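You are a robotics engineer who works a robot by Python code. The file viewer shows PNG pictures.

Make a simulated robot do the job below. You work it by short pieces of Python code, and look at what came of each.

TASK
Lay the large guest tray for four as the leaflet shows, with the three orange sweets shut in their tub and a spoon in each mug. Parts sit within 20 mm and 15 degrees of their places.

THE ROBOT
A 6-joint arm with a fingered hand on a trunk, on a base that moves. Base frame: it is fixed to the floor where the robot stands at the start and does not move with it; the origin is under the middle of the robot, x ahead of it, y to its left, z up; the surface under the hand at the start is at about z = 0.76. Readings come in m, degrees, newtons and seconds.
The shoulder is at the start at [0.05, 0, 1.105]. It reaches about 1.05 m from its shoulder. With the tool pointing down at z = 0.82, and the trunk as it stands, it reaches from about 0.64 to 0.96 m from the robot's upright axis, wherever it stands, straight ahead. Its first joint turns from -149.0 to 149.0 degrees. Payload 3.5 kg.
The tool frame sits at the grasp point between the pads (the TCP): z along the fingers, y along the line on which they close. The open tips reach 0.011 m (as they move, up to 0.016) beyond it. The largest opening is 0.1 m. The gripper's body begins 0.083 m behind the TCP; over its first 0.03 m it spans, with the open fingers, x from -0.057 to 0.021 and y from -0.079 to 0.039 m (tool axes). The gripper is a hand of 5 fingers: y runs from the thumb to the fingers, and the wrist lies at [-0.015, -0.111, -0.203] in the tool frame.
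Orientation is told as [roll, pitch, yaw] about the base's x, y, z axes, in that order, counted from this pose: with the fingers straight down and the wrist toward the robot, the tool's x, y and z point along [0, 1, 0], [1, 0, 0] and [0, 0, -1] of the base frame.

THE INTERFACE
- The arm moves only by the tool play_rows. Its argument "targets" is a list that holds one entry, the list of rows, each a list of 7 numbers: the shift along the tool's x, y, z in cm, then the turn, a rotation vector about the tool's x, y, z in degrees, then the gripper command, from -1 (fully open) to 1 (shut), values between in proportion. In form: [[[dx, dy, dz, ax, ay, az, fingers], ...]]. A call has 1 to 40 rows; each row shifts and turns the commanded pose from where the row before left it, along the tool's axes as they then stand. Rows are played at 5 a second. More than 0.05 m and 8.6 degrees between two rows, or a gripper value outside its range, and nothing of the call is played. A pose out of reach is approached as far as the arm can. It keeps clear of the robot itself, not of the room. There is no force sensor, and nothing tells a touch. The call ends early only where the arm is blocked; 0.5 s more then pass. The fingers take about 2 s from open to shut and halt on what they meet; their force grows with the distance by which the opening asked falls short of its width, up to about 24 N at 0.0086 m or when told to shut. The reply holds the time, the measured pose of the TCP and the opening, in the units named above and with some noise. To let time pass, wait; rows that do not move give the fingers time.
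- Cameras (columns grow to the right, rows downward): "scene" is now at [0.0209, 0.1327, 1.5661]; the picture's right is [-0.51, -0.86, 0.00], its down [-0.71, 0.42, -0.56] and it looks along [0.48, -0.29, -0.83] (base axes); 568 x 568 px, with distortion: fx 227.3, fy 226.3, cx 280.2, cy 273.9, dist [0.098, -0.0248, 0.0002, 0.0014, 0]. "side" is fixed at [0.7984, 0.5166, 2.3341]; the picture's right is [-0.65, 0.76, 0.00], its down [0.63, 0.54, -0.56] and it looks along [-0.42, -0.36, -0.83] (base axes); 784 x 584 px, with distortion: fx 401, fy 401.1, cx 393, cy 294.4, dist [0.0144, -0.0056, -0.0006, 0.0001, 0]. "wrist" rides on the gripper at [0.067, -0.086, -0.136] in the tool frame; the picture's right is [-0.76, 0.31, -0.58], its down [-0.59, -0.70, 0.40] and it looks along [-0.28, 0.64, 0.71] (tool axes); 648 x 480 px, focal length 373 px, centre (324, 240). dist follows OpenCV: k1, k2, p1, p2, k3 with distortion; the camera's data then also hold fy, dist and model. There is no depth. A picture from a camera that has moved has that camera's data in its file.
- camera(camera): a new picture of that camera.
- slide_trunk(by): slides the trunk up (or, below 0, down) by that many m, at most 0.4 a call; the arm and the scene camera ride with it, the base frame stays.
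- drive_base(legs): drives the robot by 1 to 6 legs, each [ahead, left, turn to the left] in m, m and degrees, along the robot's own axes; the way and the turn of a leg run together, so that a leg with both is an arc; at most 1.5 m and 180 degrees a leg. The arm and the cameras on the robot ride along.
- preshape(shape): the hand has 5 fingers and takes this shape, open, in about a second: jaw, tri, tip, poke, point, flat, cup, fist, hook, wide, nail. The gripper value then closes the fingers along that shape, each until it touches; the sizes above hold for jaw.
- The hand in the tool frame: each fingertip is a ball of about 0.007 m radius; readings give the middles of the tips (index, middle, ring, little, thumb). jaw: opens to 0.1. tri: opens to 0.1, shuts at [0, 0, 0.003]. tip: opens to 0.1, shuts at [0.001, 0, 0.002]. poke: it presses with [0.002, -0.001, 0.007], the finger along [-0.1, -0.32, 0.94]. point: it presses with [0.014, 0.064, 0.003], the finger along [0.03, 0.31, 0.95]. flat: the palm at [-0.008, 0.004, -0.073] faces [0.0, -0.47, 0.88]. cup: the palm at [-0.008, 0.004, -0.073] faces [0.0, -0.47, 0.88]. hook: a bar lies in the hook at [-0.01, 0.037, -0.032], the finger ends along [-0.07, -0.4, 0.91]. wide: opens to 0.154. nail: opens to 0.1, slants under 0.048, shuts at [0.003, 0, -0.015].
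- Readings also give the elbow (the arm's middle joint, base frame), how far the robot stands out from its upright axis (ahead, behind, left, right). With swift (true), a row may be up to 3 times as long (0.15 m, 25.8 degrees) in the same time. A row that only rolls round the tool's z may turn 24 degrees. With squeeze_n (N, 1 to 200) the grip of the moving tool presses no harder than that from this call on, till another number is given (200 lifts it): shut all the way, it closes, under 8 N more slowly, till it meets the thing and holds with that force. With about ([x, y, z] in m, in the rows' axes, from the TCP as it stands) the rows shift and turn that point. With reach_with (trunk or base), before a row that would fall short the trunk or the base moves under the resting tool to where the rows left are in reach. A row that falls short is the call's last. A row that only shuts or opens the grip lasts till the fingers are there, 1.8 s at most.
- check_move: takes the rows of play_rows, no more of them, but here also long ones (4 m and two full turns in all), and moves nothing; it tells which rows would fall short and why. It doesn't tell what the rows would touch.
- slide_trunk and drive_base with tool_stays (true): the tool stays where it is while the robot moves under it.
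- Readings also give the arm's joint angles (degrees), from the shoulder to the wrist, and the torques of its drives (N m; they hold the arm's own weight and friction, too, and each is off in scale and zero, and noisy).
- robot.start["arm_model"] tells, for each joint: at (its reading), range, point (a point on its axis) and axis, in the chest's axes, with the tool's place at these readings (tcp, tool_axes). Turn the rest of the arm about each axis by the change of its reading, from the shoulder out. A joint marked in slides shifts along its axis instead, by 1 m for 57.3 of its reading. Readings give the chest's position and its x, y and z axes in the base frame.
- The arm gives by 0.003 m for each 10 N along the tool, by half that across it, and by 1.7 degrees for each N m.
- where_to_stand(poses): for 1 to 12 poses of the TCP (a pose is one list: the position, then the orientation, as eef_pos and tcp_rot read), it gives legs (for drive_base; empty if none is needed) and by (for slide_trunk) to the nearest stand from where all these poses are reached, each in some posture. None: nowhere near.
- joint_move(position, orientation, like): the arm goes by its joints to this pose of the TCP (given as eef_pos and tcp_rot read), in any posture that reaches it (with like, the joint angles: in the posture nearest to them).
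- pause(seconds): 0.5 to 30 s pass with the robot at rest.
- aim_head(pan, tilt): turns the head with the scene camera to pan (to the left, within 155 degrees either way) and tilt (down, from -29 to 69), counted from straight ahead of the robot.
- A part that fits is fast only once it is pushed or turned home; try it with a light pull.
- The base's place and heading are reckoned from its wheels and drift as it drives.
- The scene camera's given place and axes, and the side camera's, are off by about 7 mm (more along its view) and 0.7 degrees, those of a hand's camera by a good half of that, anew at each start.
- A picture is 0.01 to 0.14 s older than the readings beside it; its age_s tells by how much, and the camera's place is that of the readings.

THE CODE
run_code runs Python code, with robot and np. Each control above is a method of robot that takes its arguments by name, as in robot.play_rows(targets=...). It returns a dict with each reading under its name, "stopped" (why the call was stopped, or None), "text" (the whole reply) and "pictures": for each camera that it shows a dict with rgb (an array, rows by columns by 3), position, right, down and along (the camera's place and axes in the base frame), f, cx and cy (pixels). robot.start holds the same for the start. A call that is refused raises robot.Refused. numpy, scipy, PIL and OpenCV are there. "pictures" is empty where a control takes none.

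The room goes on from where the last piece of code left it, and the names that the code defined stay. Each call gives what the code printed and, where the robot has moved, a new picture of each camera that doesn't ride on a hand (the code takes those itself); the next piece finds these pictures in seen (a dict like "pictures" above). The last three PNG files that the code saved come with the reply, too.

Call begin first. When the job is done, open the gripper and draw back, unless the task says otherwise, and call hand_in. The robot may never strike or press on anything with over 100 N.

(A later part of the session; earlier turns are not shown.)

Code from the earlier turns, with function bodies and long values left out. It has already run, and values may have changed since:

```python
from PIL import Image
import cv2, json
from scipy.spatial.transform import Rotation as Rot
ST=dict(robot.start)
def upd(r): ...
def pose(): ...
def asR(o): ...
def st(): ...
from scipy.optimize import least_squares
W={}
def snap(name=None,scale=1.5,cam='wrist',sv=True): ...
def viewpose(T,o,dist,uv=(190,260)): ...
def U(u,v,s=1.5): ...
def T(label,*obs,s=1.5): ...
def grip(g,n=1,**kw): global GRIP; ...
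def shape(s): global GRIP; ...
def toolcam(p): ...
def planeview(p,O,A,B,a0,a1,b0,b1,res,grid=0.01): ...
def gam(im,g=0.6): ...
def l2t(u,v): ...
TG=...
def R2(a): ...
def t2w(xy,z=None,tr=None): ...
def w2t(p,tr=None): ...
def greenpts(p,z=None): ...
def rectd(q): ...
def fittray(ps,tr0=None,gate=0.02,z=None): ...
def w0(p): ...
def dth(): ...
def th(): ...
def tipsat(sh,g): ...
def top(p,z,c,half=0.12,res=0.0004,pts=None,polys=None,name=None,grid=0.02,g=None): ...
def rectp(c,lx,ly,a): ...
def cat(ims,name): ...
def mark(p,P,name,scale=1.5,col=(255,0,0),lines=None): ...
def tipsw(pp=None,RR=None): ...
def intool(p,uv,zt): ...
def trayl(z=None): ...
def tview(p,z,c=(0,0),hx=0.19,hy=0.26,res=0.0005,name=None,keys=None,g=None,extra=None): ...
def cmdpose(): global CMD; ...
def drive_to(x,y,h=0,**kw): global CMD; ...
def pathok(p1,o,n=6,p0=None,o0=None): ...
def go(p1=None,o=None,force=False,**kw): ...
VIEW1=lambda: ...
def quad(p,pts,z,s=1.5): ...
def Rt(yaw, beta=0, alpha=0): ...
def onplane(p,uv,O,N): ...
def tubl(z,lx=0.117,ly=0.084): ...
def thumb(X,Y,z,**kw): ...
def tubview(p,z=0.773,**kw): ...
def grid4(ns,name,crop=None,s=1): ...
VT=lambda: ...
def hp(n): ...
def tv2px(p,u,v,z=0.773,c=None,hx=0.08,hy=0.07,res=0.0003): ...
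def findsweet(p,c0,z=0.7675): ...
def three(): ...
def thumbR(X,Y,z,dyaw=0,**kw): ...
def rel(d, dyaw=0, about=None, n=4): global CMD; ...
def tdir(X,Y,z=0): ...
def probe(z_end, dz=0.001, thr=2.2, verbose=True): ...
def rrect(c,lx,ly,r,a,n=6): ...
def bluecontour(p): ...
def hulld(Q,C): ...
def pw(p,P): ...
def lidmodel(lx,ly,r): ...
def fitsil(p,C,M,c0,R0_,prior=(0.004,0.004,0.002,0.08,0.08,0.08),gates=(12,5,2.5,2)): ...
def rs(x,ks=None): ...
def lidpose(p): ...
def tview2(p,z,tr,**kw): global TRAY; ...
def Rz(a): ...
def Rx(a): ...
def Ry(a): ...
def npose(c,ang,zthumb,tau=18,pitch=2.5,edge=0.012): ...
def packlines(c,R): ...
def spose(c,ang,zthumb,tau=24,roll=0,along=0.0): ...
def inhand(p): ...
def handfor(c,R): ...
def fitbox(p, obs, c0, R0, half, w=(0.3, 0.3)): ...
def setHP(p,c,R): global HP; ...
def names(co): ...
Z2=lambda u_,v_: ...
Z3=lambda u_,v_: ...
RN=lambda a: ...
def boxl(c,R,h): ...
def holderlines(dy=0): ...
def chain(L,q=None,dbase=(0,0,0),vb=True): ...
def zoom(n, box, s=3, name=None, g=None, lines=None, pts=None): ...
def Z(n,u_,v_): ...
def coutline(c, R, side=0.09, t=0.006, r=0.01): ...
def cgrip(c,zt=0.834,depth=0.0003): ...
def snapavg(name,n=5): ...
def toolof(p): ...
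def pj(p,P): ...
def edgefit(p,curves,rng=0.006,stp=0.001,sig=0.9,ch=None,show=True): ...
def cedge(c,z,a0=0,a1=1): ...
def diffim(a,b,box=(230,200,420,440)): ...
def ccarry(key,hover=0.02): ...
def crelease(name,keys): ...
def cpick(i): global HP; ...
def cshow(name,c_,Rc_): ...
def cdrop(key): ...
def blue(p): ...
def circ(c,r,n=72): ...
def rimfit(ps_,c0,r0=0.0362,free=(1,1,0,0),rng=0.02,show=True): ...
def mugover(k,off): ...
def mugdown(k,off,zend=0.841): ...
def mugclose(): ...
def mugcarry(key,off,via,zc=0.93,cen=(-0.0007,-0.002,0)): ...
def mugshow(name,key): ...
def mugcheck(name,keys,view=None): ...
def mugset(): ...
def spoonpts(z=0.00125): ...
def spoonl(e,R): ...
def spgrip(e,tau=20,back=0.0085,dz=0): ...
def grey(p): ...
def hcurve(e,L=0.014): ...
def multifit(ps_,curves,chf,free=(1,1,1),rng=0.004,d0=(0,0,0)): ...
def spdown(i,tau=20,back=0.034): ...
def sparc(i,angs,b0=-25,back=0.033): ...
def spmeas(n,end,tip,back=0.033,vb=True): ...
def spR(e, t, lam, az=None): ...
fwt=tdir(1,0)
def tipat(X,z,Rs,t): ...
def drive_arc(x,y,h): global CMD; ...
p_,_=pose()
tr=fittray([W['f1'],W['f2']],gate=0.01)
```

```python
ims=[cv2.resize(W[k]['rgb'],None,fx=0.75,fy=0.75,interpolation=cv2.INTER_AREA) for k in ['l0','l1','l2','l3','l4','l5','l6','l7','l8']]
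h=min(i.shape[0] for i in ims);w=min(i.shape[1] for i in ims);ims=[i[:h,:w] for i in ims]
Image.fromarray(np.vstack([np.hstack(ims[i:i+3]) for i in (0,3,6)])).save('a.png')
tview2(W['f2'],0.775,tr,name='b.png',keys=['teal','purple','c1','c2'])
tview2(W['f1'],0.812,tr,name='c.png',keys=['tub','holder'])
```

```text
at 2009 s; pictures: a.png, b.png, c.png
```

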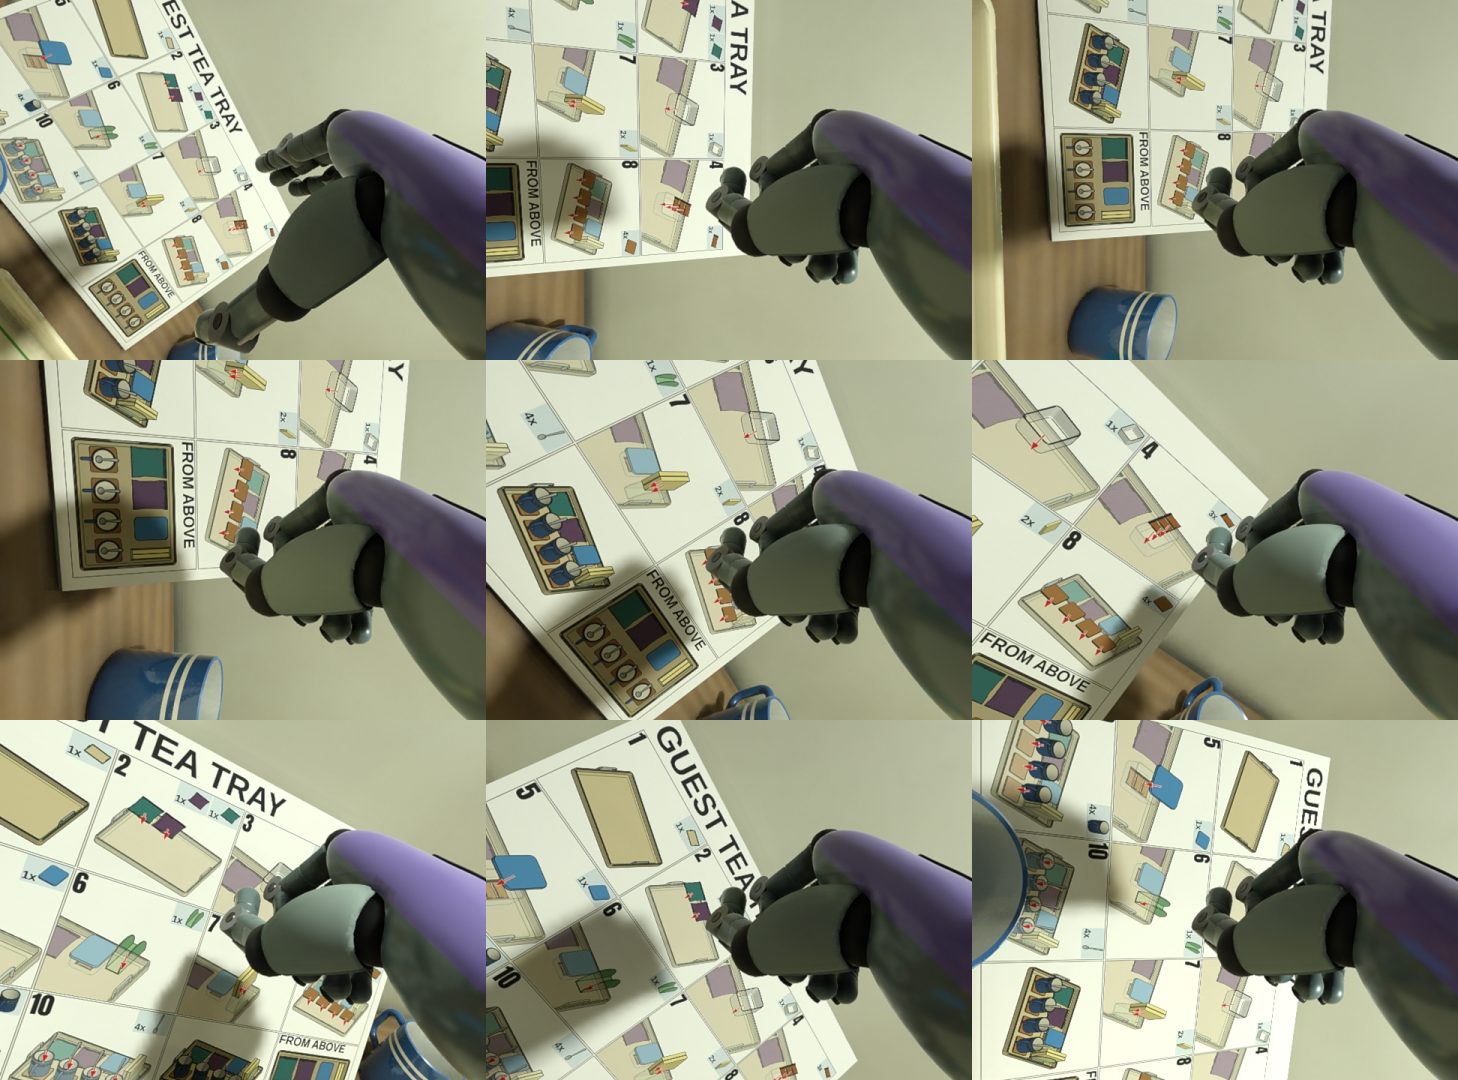

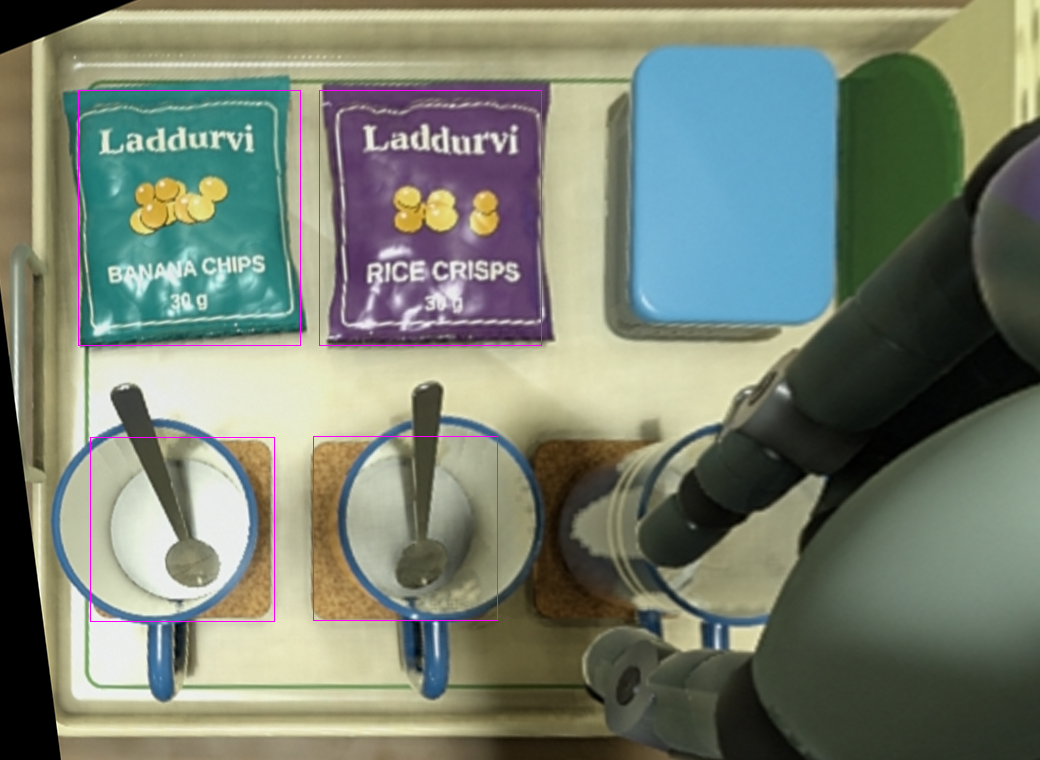

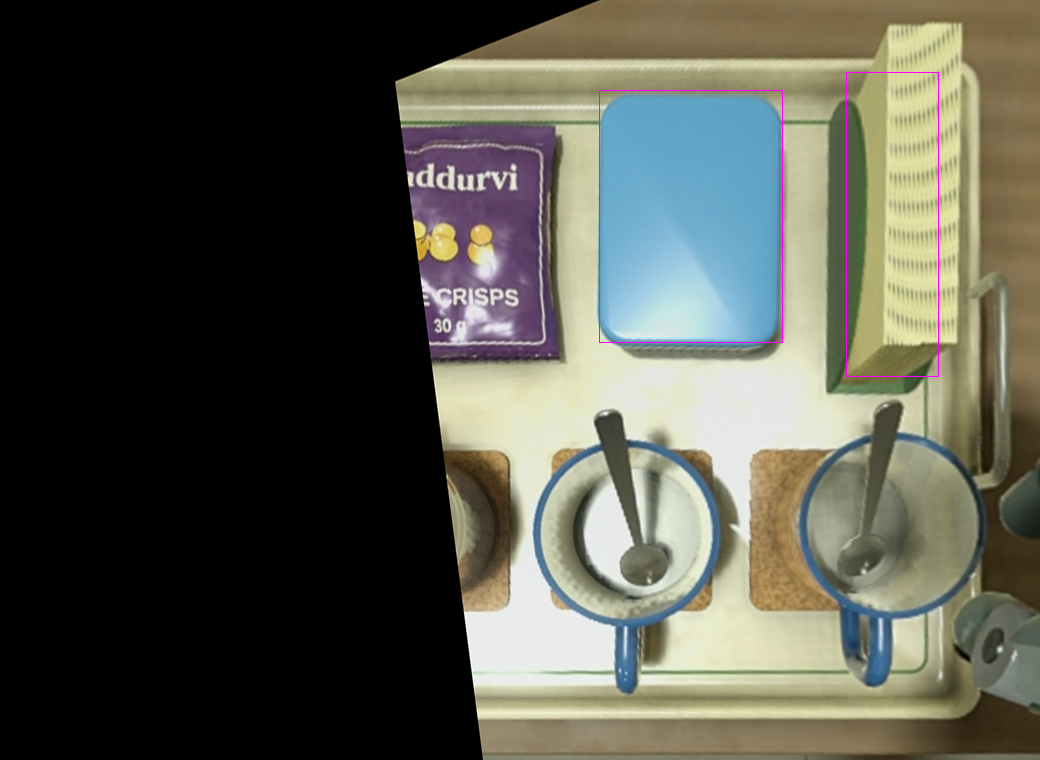

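```python
im=W['l3']['rgb'][95:290,85:250];im=np.rot90(cv2.resize(im,None,fx=6,fy=6,interpolation=cv2.INTER_CUBIC));Image.fromarray(gam(np.ascontiguousarray(im),0.7)).save('a.png')
def spdir(n,k,end,bowl):
    p=W[n];x=rimfit([p],t2w(TG[k],0.868),0.0365,rng=0.012,show=False)
    def f(v):
        tip=np.array([v[0],v[1],0.777]);az,lam=v[2],v[3];dv=np.array([np.sin(lam)*np.cos(az),np.sin(lam)*np.sin(az),np.cos(lam)])
        c=tip+dv*(0.868-0.777)/dv[2]
        return np.r_[pj(p,np.array([tip+dv*0.1365,tip+dv*0.021])).ravel()-np.r_[U(*end),U(*bowl)],(np.linalg.norm(c[:2]-x[:2])-0.0345)*300]
    s=least_squares(f,[x[0]-0.025,x[1],tr[2],0.58]);v=s.x
    print(k,'tip mm',((v[:2]-x[:2])@R2(tr[2])*1000).round(1),'azimuth',round(np.degrees(v[2]-tr[2]),1),'lean',round(np.degrees(v[3]),1),s.fun.round(1))
    return v,x
spdir('f2','c1',(114,278),(158,424));spdir('f2','c2',(358,309),(344,434));spdir('f1','c3',(181,319),(202,452));spdir('f1','c4',(414,339),(386,453))
zoom('f2',(10,260,450,550),2.4,'b.png');zoom('f1',(70,290,510,580),2.4,'c.png')
```

```text
c1 tip mm [-28.2 -10. ] azimuth 12.9 lean 34.8 [-0.  -0.1  0.   0.  -0.2]
c2 tip mm [-30.7  -9.3] azimuth 12.9 lean 36.2 [ 0.   0.  -0.  -0.   0.1]
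c3 tip mm [-28.5  -7.1] azimuth 10.1 lean 34.9 [-0.  -0.   0.   0.  -0.1]
c4 tip mm [-28.9  -8.7] azimuth 11.5 lean 35.5 [ 0.   0.  -0.  -0.   0.1]
at 2009 s; pictures: a.png, b.png, c.png
```

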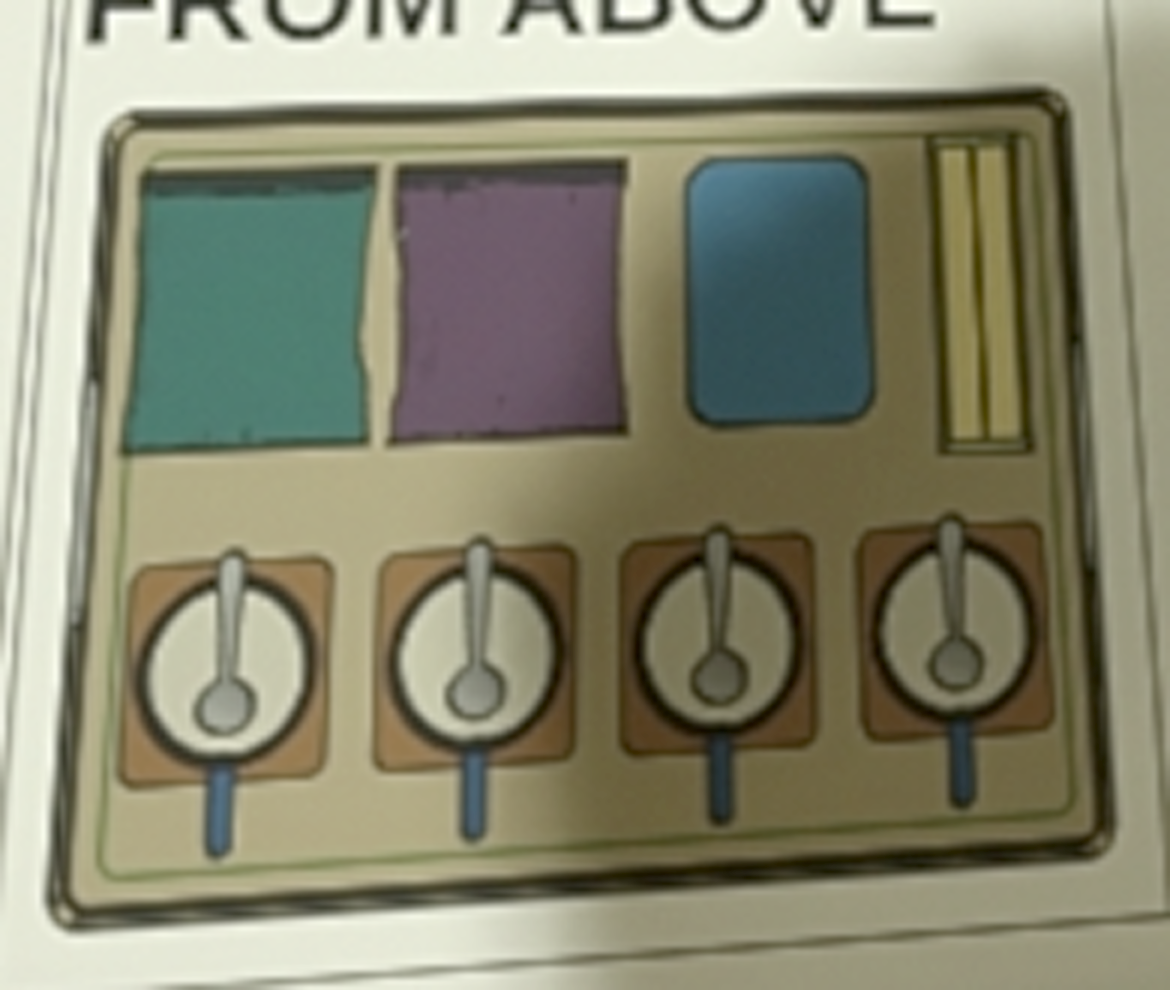

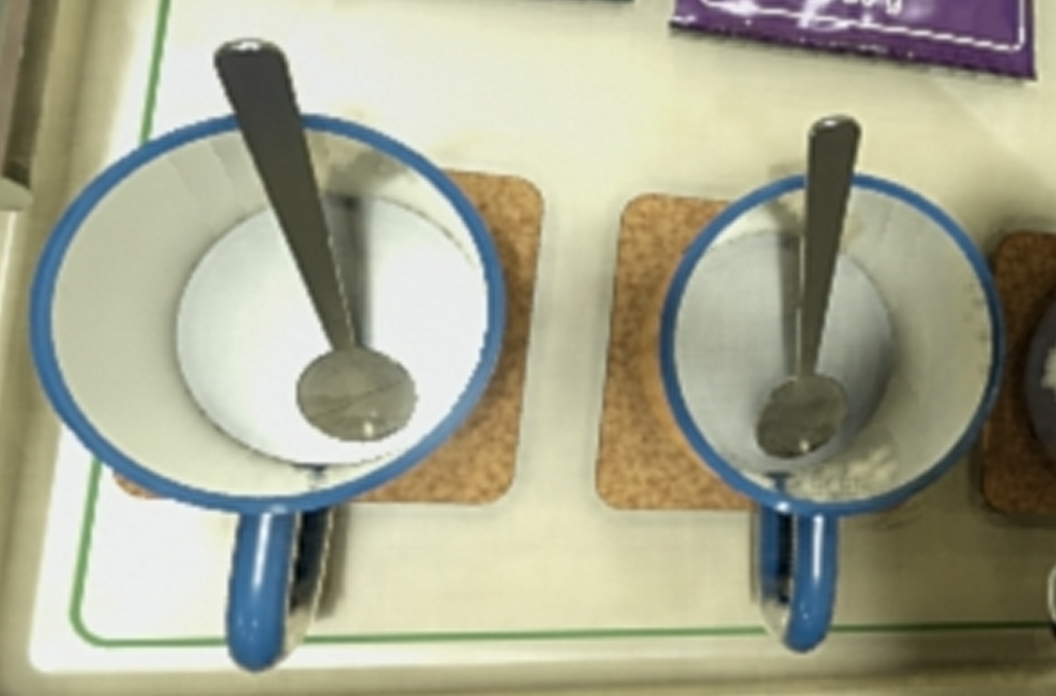

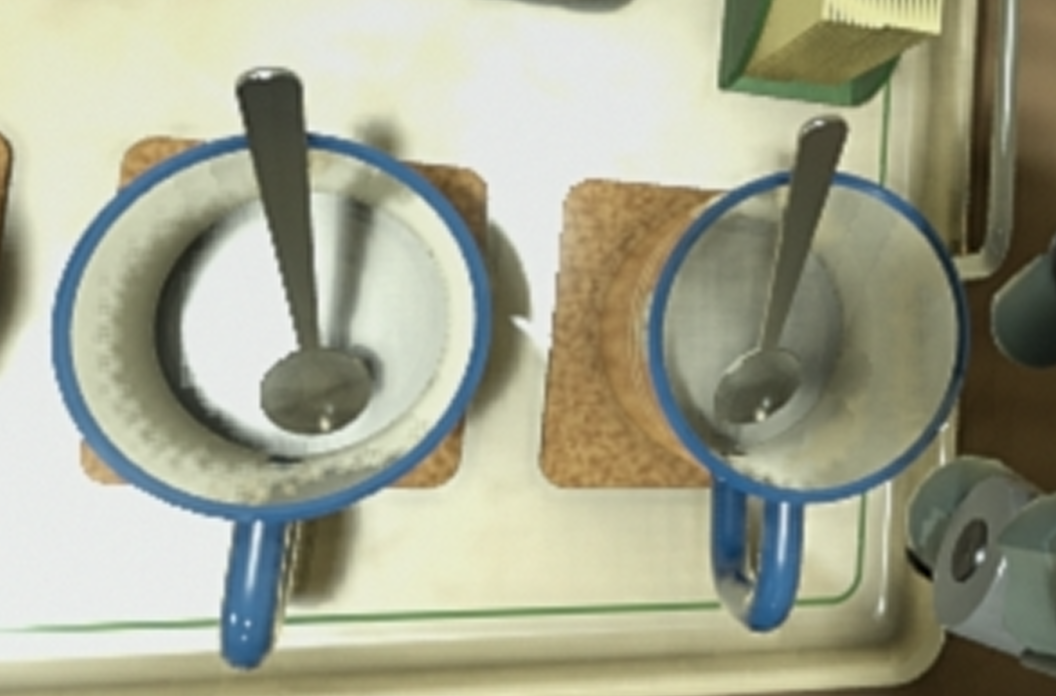

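```python
spdir('t4','c1',(347,495),(460,603))
upd(robot.pause(seconds=20));snap('f3',sv=False)
a=W['f2']['rgb'].astype(float);b=W['f3']['rgb'].astype(float)
zoom('f3',(10,260,450,550),2.4,'b.png');zoom('t4',(320,460,600,690),3,'a.png')
```

```text
c1 tip mm [-29.1 -11.8] azimuth 12.3 lean 35.2 [-0.1 -0.   0.   0.  -0.3]
at 2029 s; pictures: scene, side, b.png, a.png
```

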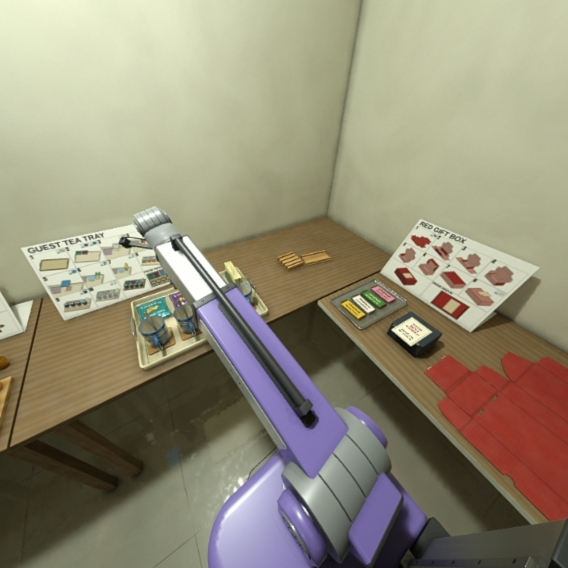

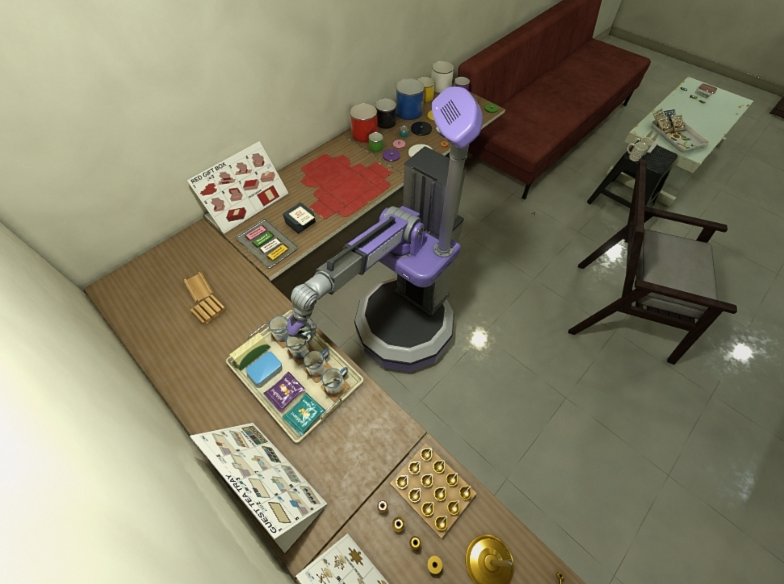

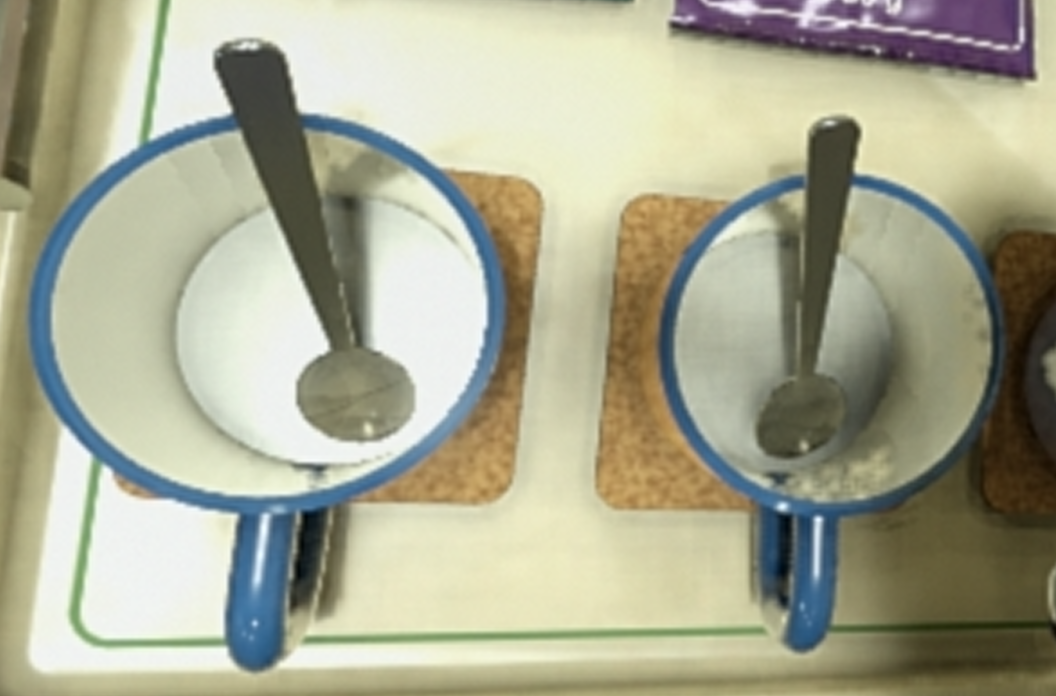

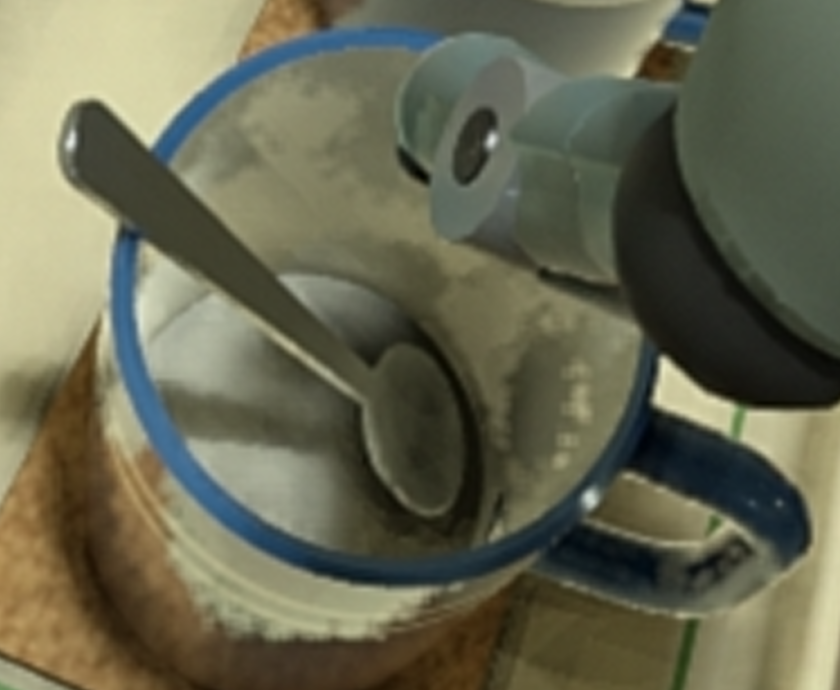

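```python
SPV={'c1':spdir('f2','c1',(114,278),(158,424)),'c2':spdir('f2','c2',(358,309),(344,434)),'c3':spdir('f1','c3',(181,319),(202,452)),'c4':spdir('f1','c4',(414,339),(386,453))}
lft=np.r_[R2(tr[2])@[0,1],0];Rn=Rt(np.degrees(tr[2])-90,10)
def sppt(k,s=0.127,az=None):
    v=SPV[k][0];az=v[2] if az is None else tr[2]+np.radians(az);lam=v[3]
    return np.array([v[0],v[1],0.777])+s*np.array([np.sin(lam)*np.cos(az),np.sin(lam)*np.sin(az),np.cos(lam)])
grip(0.45,n=2)
F=np.array(ST['fingertips']);print(F[[0,4]])
def straddle(k):
    F=np.array(ST['fingertips']);pt=sppt(k)+lft*0.019;pt[2]=max(pt[2],0.8805)
    pg=pt-Rn@F[4]
    go(pg+[0,0,0.06],Rn,quiet=True);go(pg+[0,0,0.015],Rn,step=0.01,quiet=True);go(pg,Rn,step=0.005,quiet=True)
    p=snap('g1',sv=False);tp,tR=toolof(p);print(((tipsw(tp,tR)[[0,4]]-sppt(k))@Rz(np.degrees(tr[2]))).round(4))
    zoom('g1',(330,300,700,680),2.2,'a.png',g=0.7,pts=[sppt(k),sppt(k,0.1365),sppt(k,0.11)])
print(chain([(sppt(k),Rn) for k in SPV],vb=True))
straddle('c1')
```

```text
c1 tip mm [-28.2 -10. ] azimuth 12.9 lean 34.8 [-0.  -0.1  0.   0.  -0.2]
c2 tip mm [-30.7  -9.3] azimuth 12.9 lean 36.2 [ 0.   0.  -0.  -0.   0.1]
c3 tip mm [-28.5  -7.1] azimuth 10.1 lean 34.9 [-0.  -0.   0.   0.  -0.1]
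c4 tip mm [-28.9  -8.7] azimuth 11.5 lean 35.5 [ 0.   0.  -0.  -0.   0.1]
[[ 0.0002  0.0205  0.0035]
 [-0.0012 -0.0214  0.0031]]
[ 0.554 -0.037  0.881] [ -25.   92.    0.   14.  -37. -102.  119.] err 0.0 min|q6| 999 wrist [0.513 0.077 1.079] cam [0.605 0.05  1.028]
[ 0.546 -0.146  0.879] [-17.  92.   0.  11. -38. -97. 112.] err 0.0 min|q6| 97 wrist [ 0.505 -0.032  1.077] cam [ 0.598 -0.059  1.026]
[ 0.535 -0.263  0.881] [ -7.  92.   0.   9. -38. -91. 104.] err 0.0 min|q6| 91 wrist [ 0.494 -0.149  1.079] cam [ 0.587 -0.176  1.028]
[ 0.53  -0.376  0.88 ] [  3.  92.   0.   9. -37. -85.  96.] err 0.0 min|q6| 85 wrist [ 0.489 -0.261  1.078] cam [ 0.581 -0.288  1.027]
1.6170934430407182e-11
[[ 0.0016 -0.0223 -0.0023]
 [ 0.0002  0.0196 -0.0021]]
at 2037 s; pictures: scene, side, a.png
```

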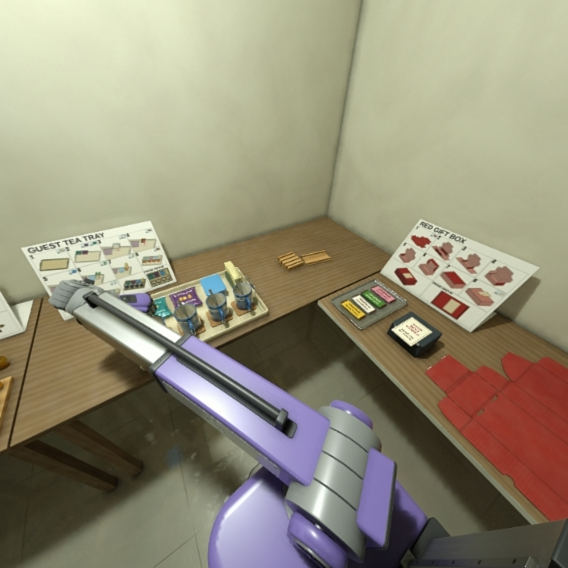

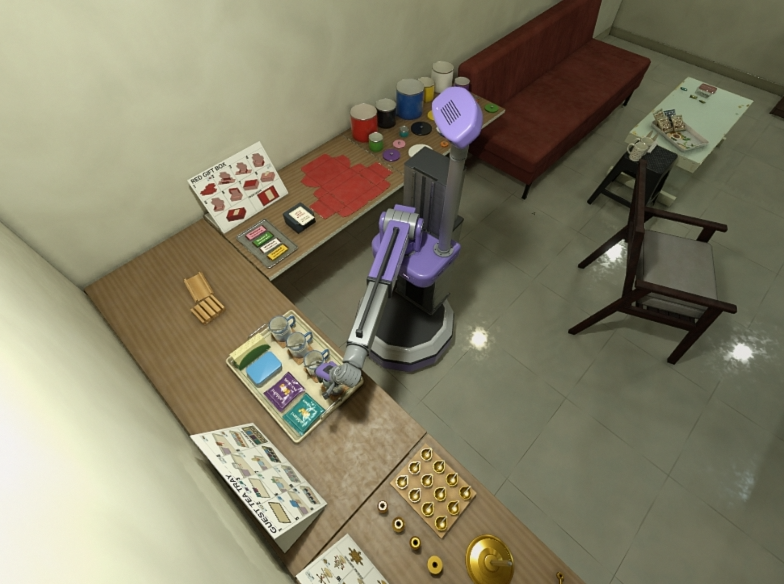

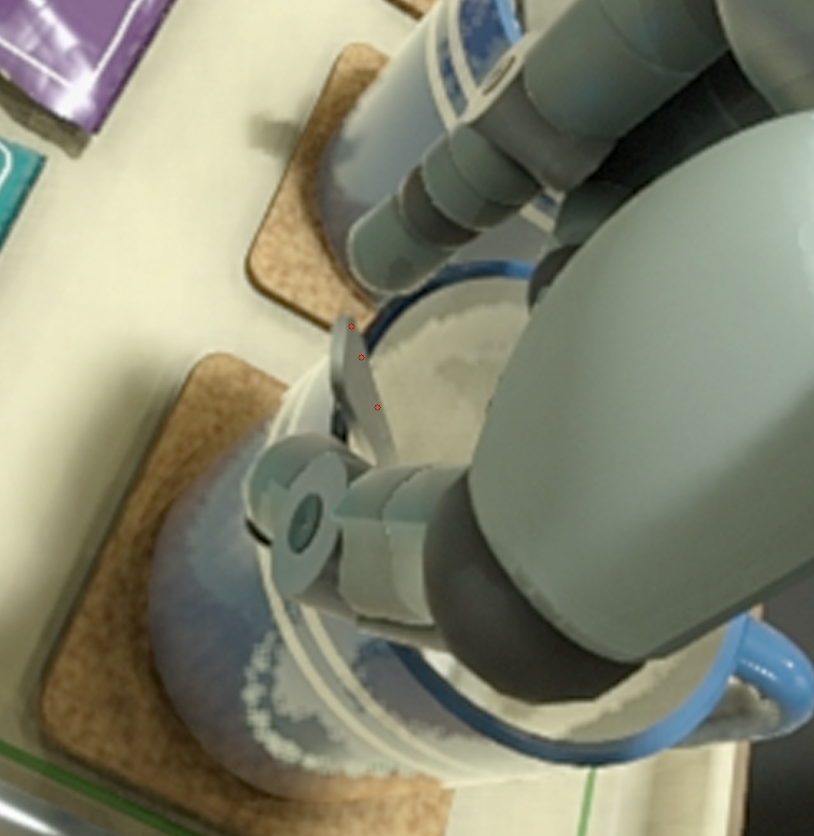

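```python
rel(-lft*0.0145+[0,0,0.001],n=10)
snap('g2',sv=False);zoom('g2',(330,300,700,680),2.2,'a.png',g=0.7)
rel(lft*0.006,n=4);rel([0,0,0.06],n=5)
go([0.48,-0.16,1.02],[0,22,-35],quiet=True);snap('f4',sv=False);zoom('f4',(10,260,450,550),2.4,'b.png')
```

```text
at 2046 s; pictures: scene, side, a.png, b.png
```

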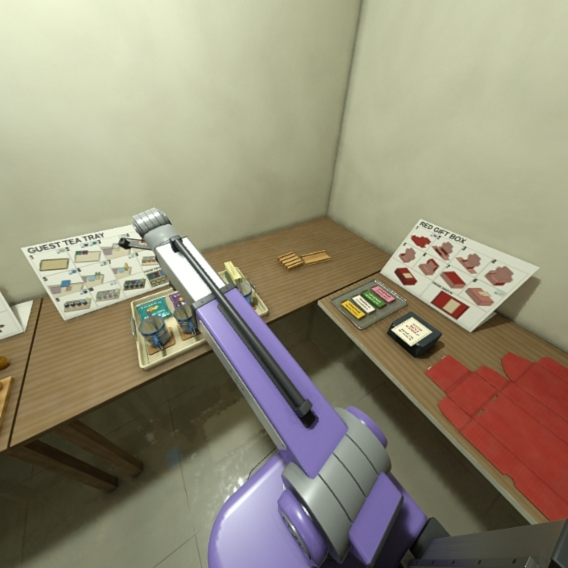

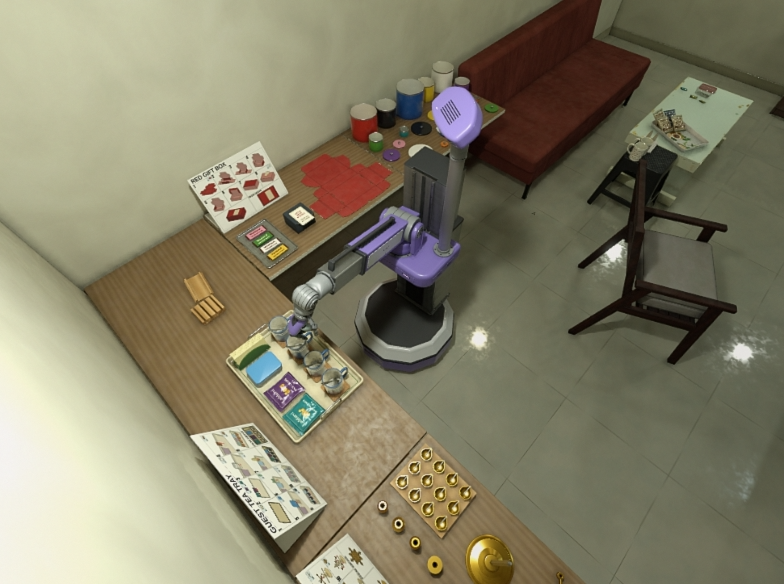

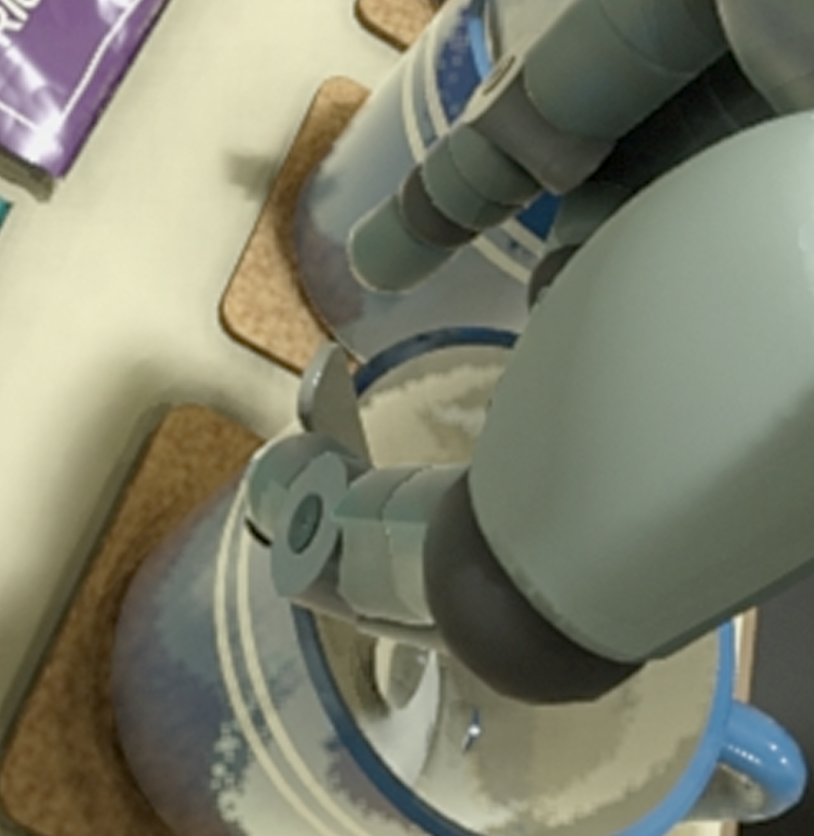

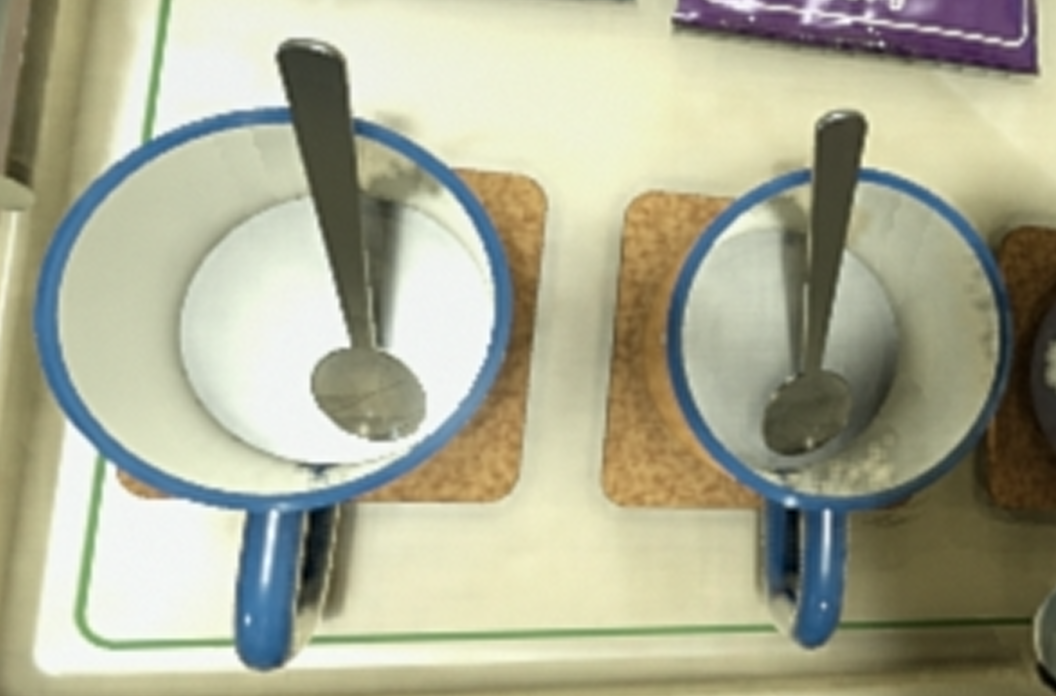

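```python
def sptot(v,x):
    az,lam=v[2],v[3];d=np.array([np.sin(lam)*np.cos(az),np.sin(lam)*np.sin(az),np.cos(lam)]);tip=np.array([v[0],v[1],0.777]);c=tip+d*0.091/d[2]
    r=(c[:2]-x[:2]);t=np.array([-r[1],r[0],0]);w=t-d*(t@d);w/=np.linalg.norm(w)
    R_=Rz(-np.degrees(tr[2]))@np.c_[d,w,np.cross(d,w)];l0=np.radians(35);d0=np.array([np.sin(l0),0,np.cos(l0)]);w0=np.array([0,1.,0]);R0_=np.c_[d0,w0,np.cross(d0,w0)]
    print('   rim contact',(r@R2(tr[2])*1000).round(1),'total turn',np.degrees(Rot.from_matrix(R0_.T@R_).magnitude()).round(1),'rotvec',np.degrees(Rot.from_matrix(R0_.T@R_).as_rotvec()).round(1))
for k in SPV: print(k);sptot(*SPV[k])
SPV['c1']=spdir('f4','c1',(138.3,276.3),(163.8,423.8));sptot(*SPV['c1'])
```

```text
c1
   rim contact [33.4  4.2] total turn 9.4 rotvec [ 5.8 -0.5  7.4]
c2
   rim contact [34.3  5.6] total turn 10.8 rotvec [7.6 1.  7.5]
c3
   rim contact [33.9  4.1] total turn 8.1 rotvec [ 5.6 -0.3  5.8]
c4
   rim contact [34.7  4.2] total turn 8.7 rotvec [5.6 0.3 6.6]
c1 tip mm [-28.4 -10.6] azimuth 7.2 lean 34.8 [ 0. -0.  0.  0. -0.]
   rim contact [34.4 -2.7] total turn 5.6 rotvec [-3.8 -0.5  4.1]
at 2046 s; pictures: none, as the robot has not moved
```

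```python
ims=[]
for k,push in (('c2',0.0145),('c3',0.0125),('c4',0.013)):
    straddle(k)
    tp,tR=toolof(W['g1']);off=((tipsw(tp,tR)[4]-sppt(k))@Rz(np.degrees(tr[2])))
    ims.append(zoom('g1',(380,350,640,610),1.6,g=0.7))
    rel(-lft*(push+np.clip(off[1]-0.0196,-0.001,0.001))+[0,0,0.0005],n=10)
    snap('g2',sv=False);ims.append(zoom('g2',(380,350,640,610),1.6,g=0.7))
    rel(lft*0.006,n=4);rel([0,0,0.06],n=5)
Image.fromarray(np.vstack([np.hstack(ims[0::2]),np.hstack(ims[1::2])])).save('a.png')
go([0.48,-0.36,1.02],[0,22,-35],quiet=True);snap('f5',sv=False);zoom('f5',(70,290,510,580),2.4,'c.png')
go([0.48,-0.16,1.02],[0,22,-35],quiet=True);snap('f6',sv=False);zoom('f6',(10,260,450,550),2.4,'b.png')
```

```text
[[ 0.0014 -0.0241 -0.002 ]
 [-0.0002  0.0178 -0.002 ]]
t 2062.6 pos [ 0.5326 -0.2643  0.899 ] err [-2.8  1.3 -0.5] 0.4 rot [9.6, 0.1, -94.5] open 0.0248 q [-6.8, 94.0, 0.0, 9.3, -38.0, -92.7, 102.7]
[[ 0.0006 -0.0252 -0.0008]
 [-0.0009  0.0167 -0.0006]]
[[ 0.0031 -0.0236  0.    ]
 [ 0.0016  0.0183 -0.    ]]
at 2088 s; pictures: scene, side, a.png, c.png, b.png
```

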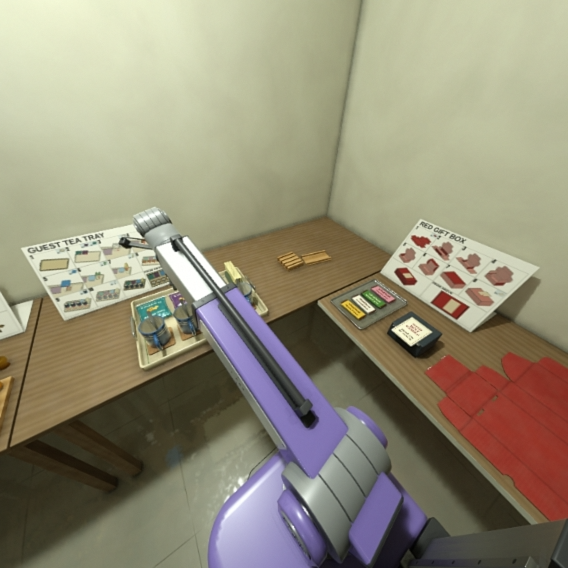

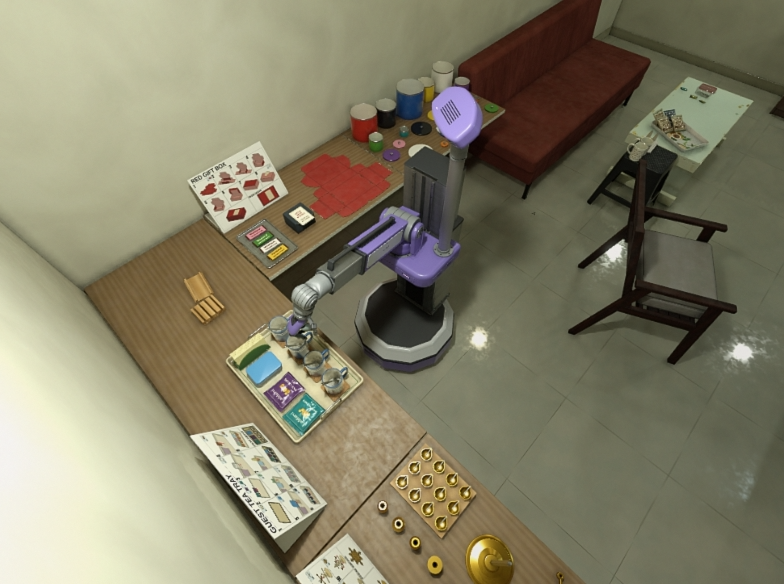

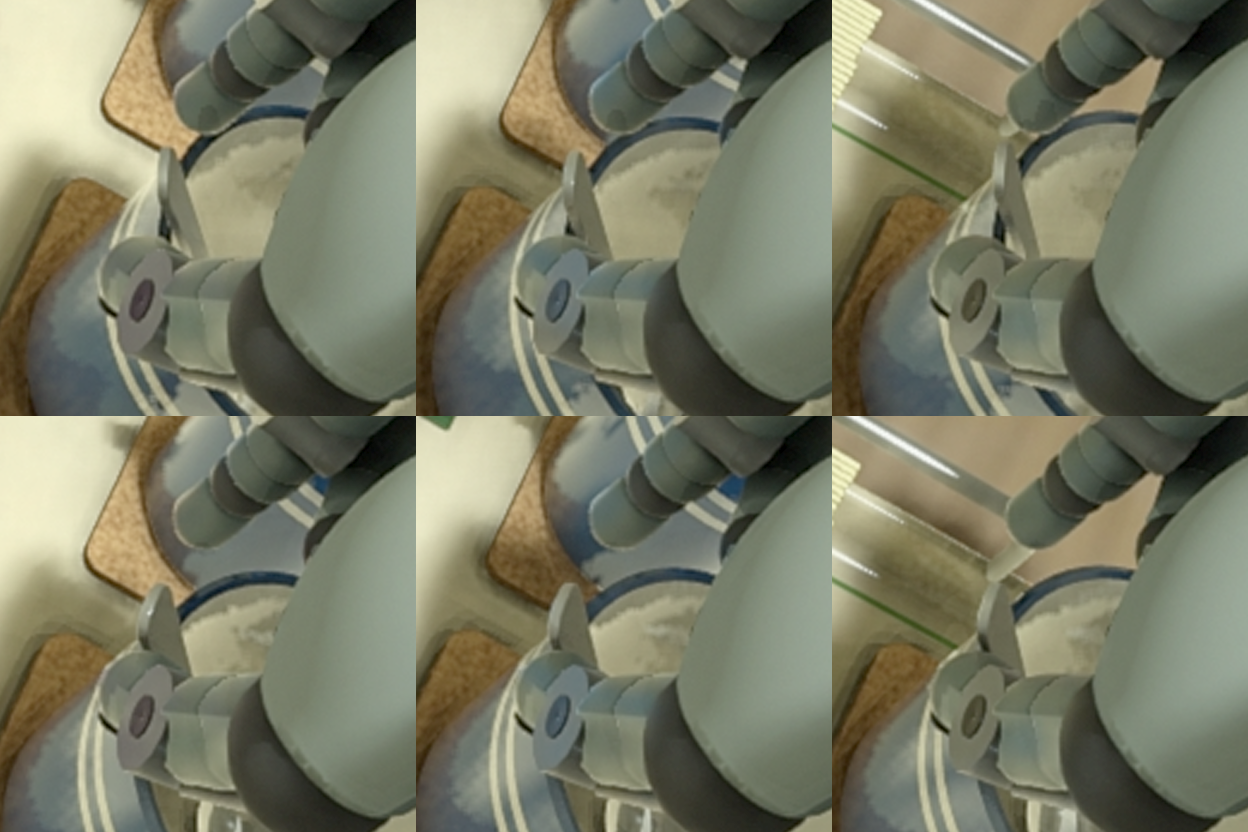

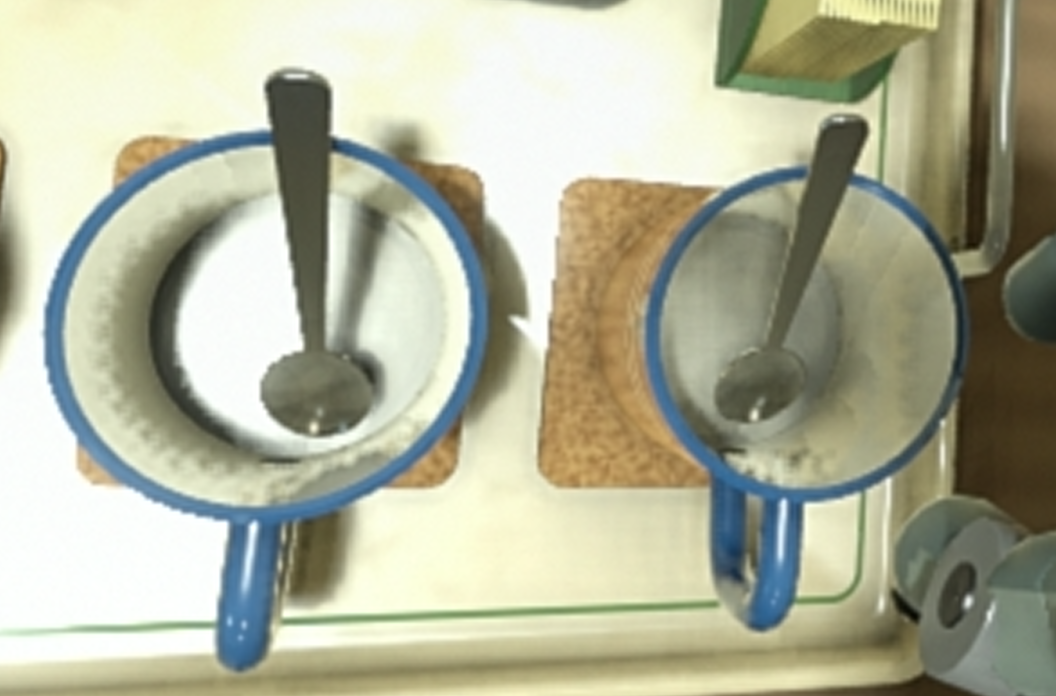

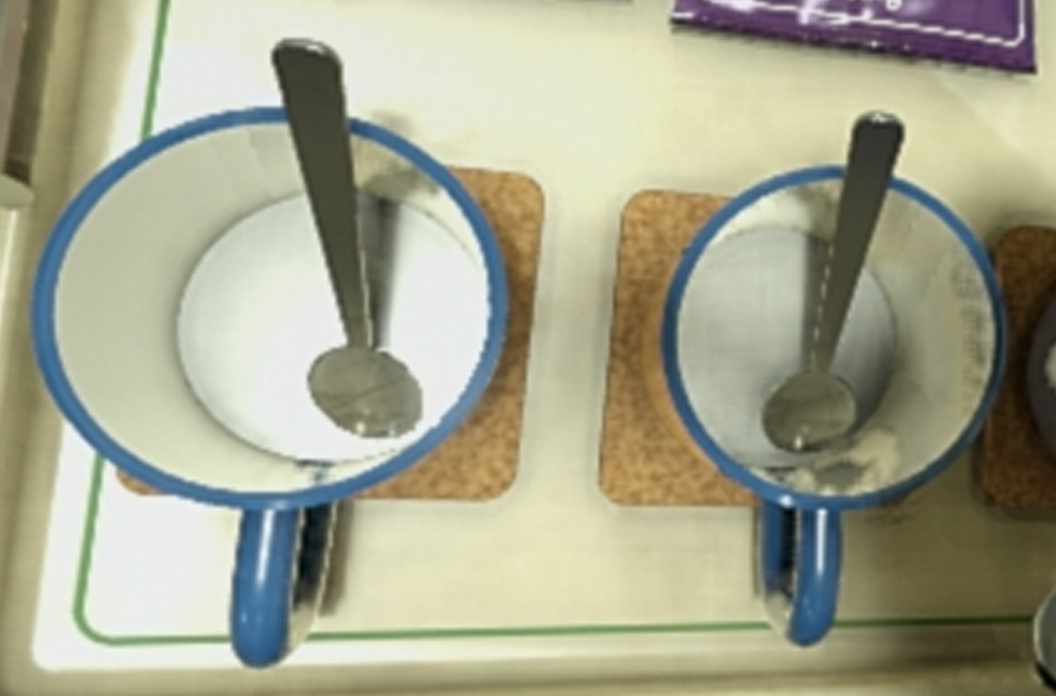

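```python
cv_=lambda o,a,b:(o[0]+a/2.4,o[1]+b/2.4)
for n,k,o,e,b in (('f6','c1',(10,260),(303,39),(365,391)),('f6','c2',(10,260),(880,113),(809,412)),('f5','c3',(70,290),(298,69),(316,393)),('f5','c4',(70,290),(844,115),(759,384))):
    sptot(*spdir(n,k,cv_(o,*e),cv_(o,*b)))
go([0.50,-0.10,0.99],Rt(-95,25),quiet=True);snap('f7',sv=False);zoom('f7',(0,150,640,600),1.8,'a.png')
go([0.46,-0.25,1.10],Rt(-60,10),quiet=True)
shape('jaw');grip(-1,n=2);st()
```

```text
c1 tip mm [-28.6 -10.3] azimuth 7.0 lean 34.8 [ 0.  -0.   0.   0.  -0.1]
   rim contact [34.2 -2.5] total turn 5.3 rotvec [-3.5 -0.5  4. ]
c2 tip mm [-30.4  -9.2] azimuth 6.1 lean 35.7 [-0.  0. -0. -0.  0.]
   rim contact [34.5 -2.3] total turn 4.7 rotvec [-3.1  0.4  3.5]
c3 tip mm [-29.6  -6.9] azimuth 5.3 lean 35.3 [-0.   0.  -0.  -0.   0.1]
   rim contact [34.7 -0.9] total turn 3.3 rotvec [-1.2  0.2  3.1]
c4 tip mm [-27.   -8.5] azimuth 8.5 lean 34.2 [ 0.  -0.   0.   0.  -0.1]
   rim contact [34.1  0.6] total turn 4.9 rotvec [ 0.8 -1.1  4.7]
t 2095.2 pos [0.459, -0.2497, 1.1023] rot [9.9, -0.1, -60.0] open 0.0995 q [-5.7, 116.1, 0.0, 4.7, -29.7, -90.8, 62.3] base [-0.1907, -0.2352, 0.5] trunk [-0.547, 0.163]
at 2095 s; pictures: scene, side, a.png
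```

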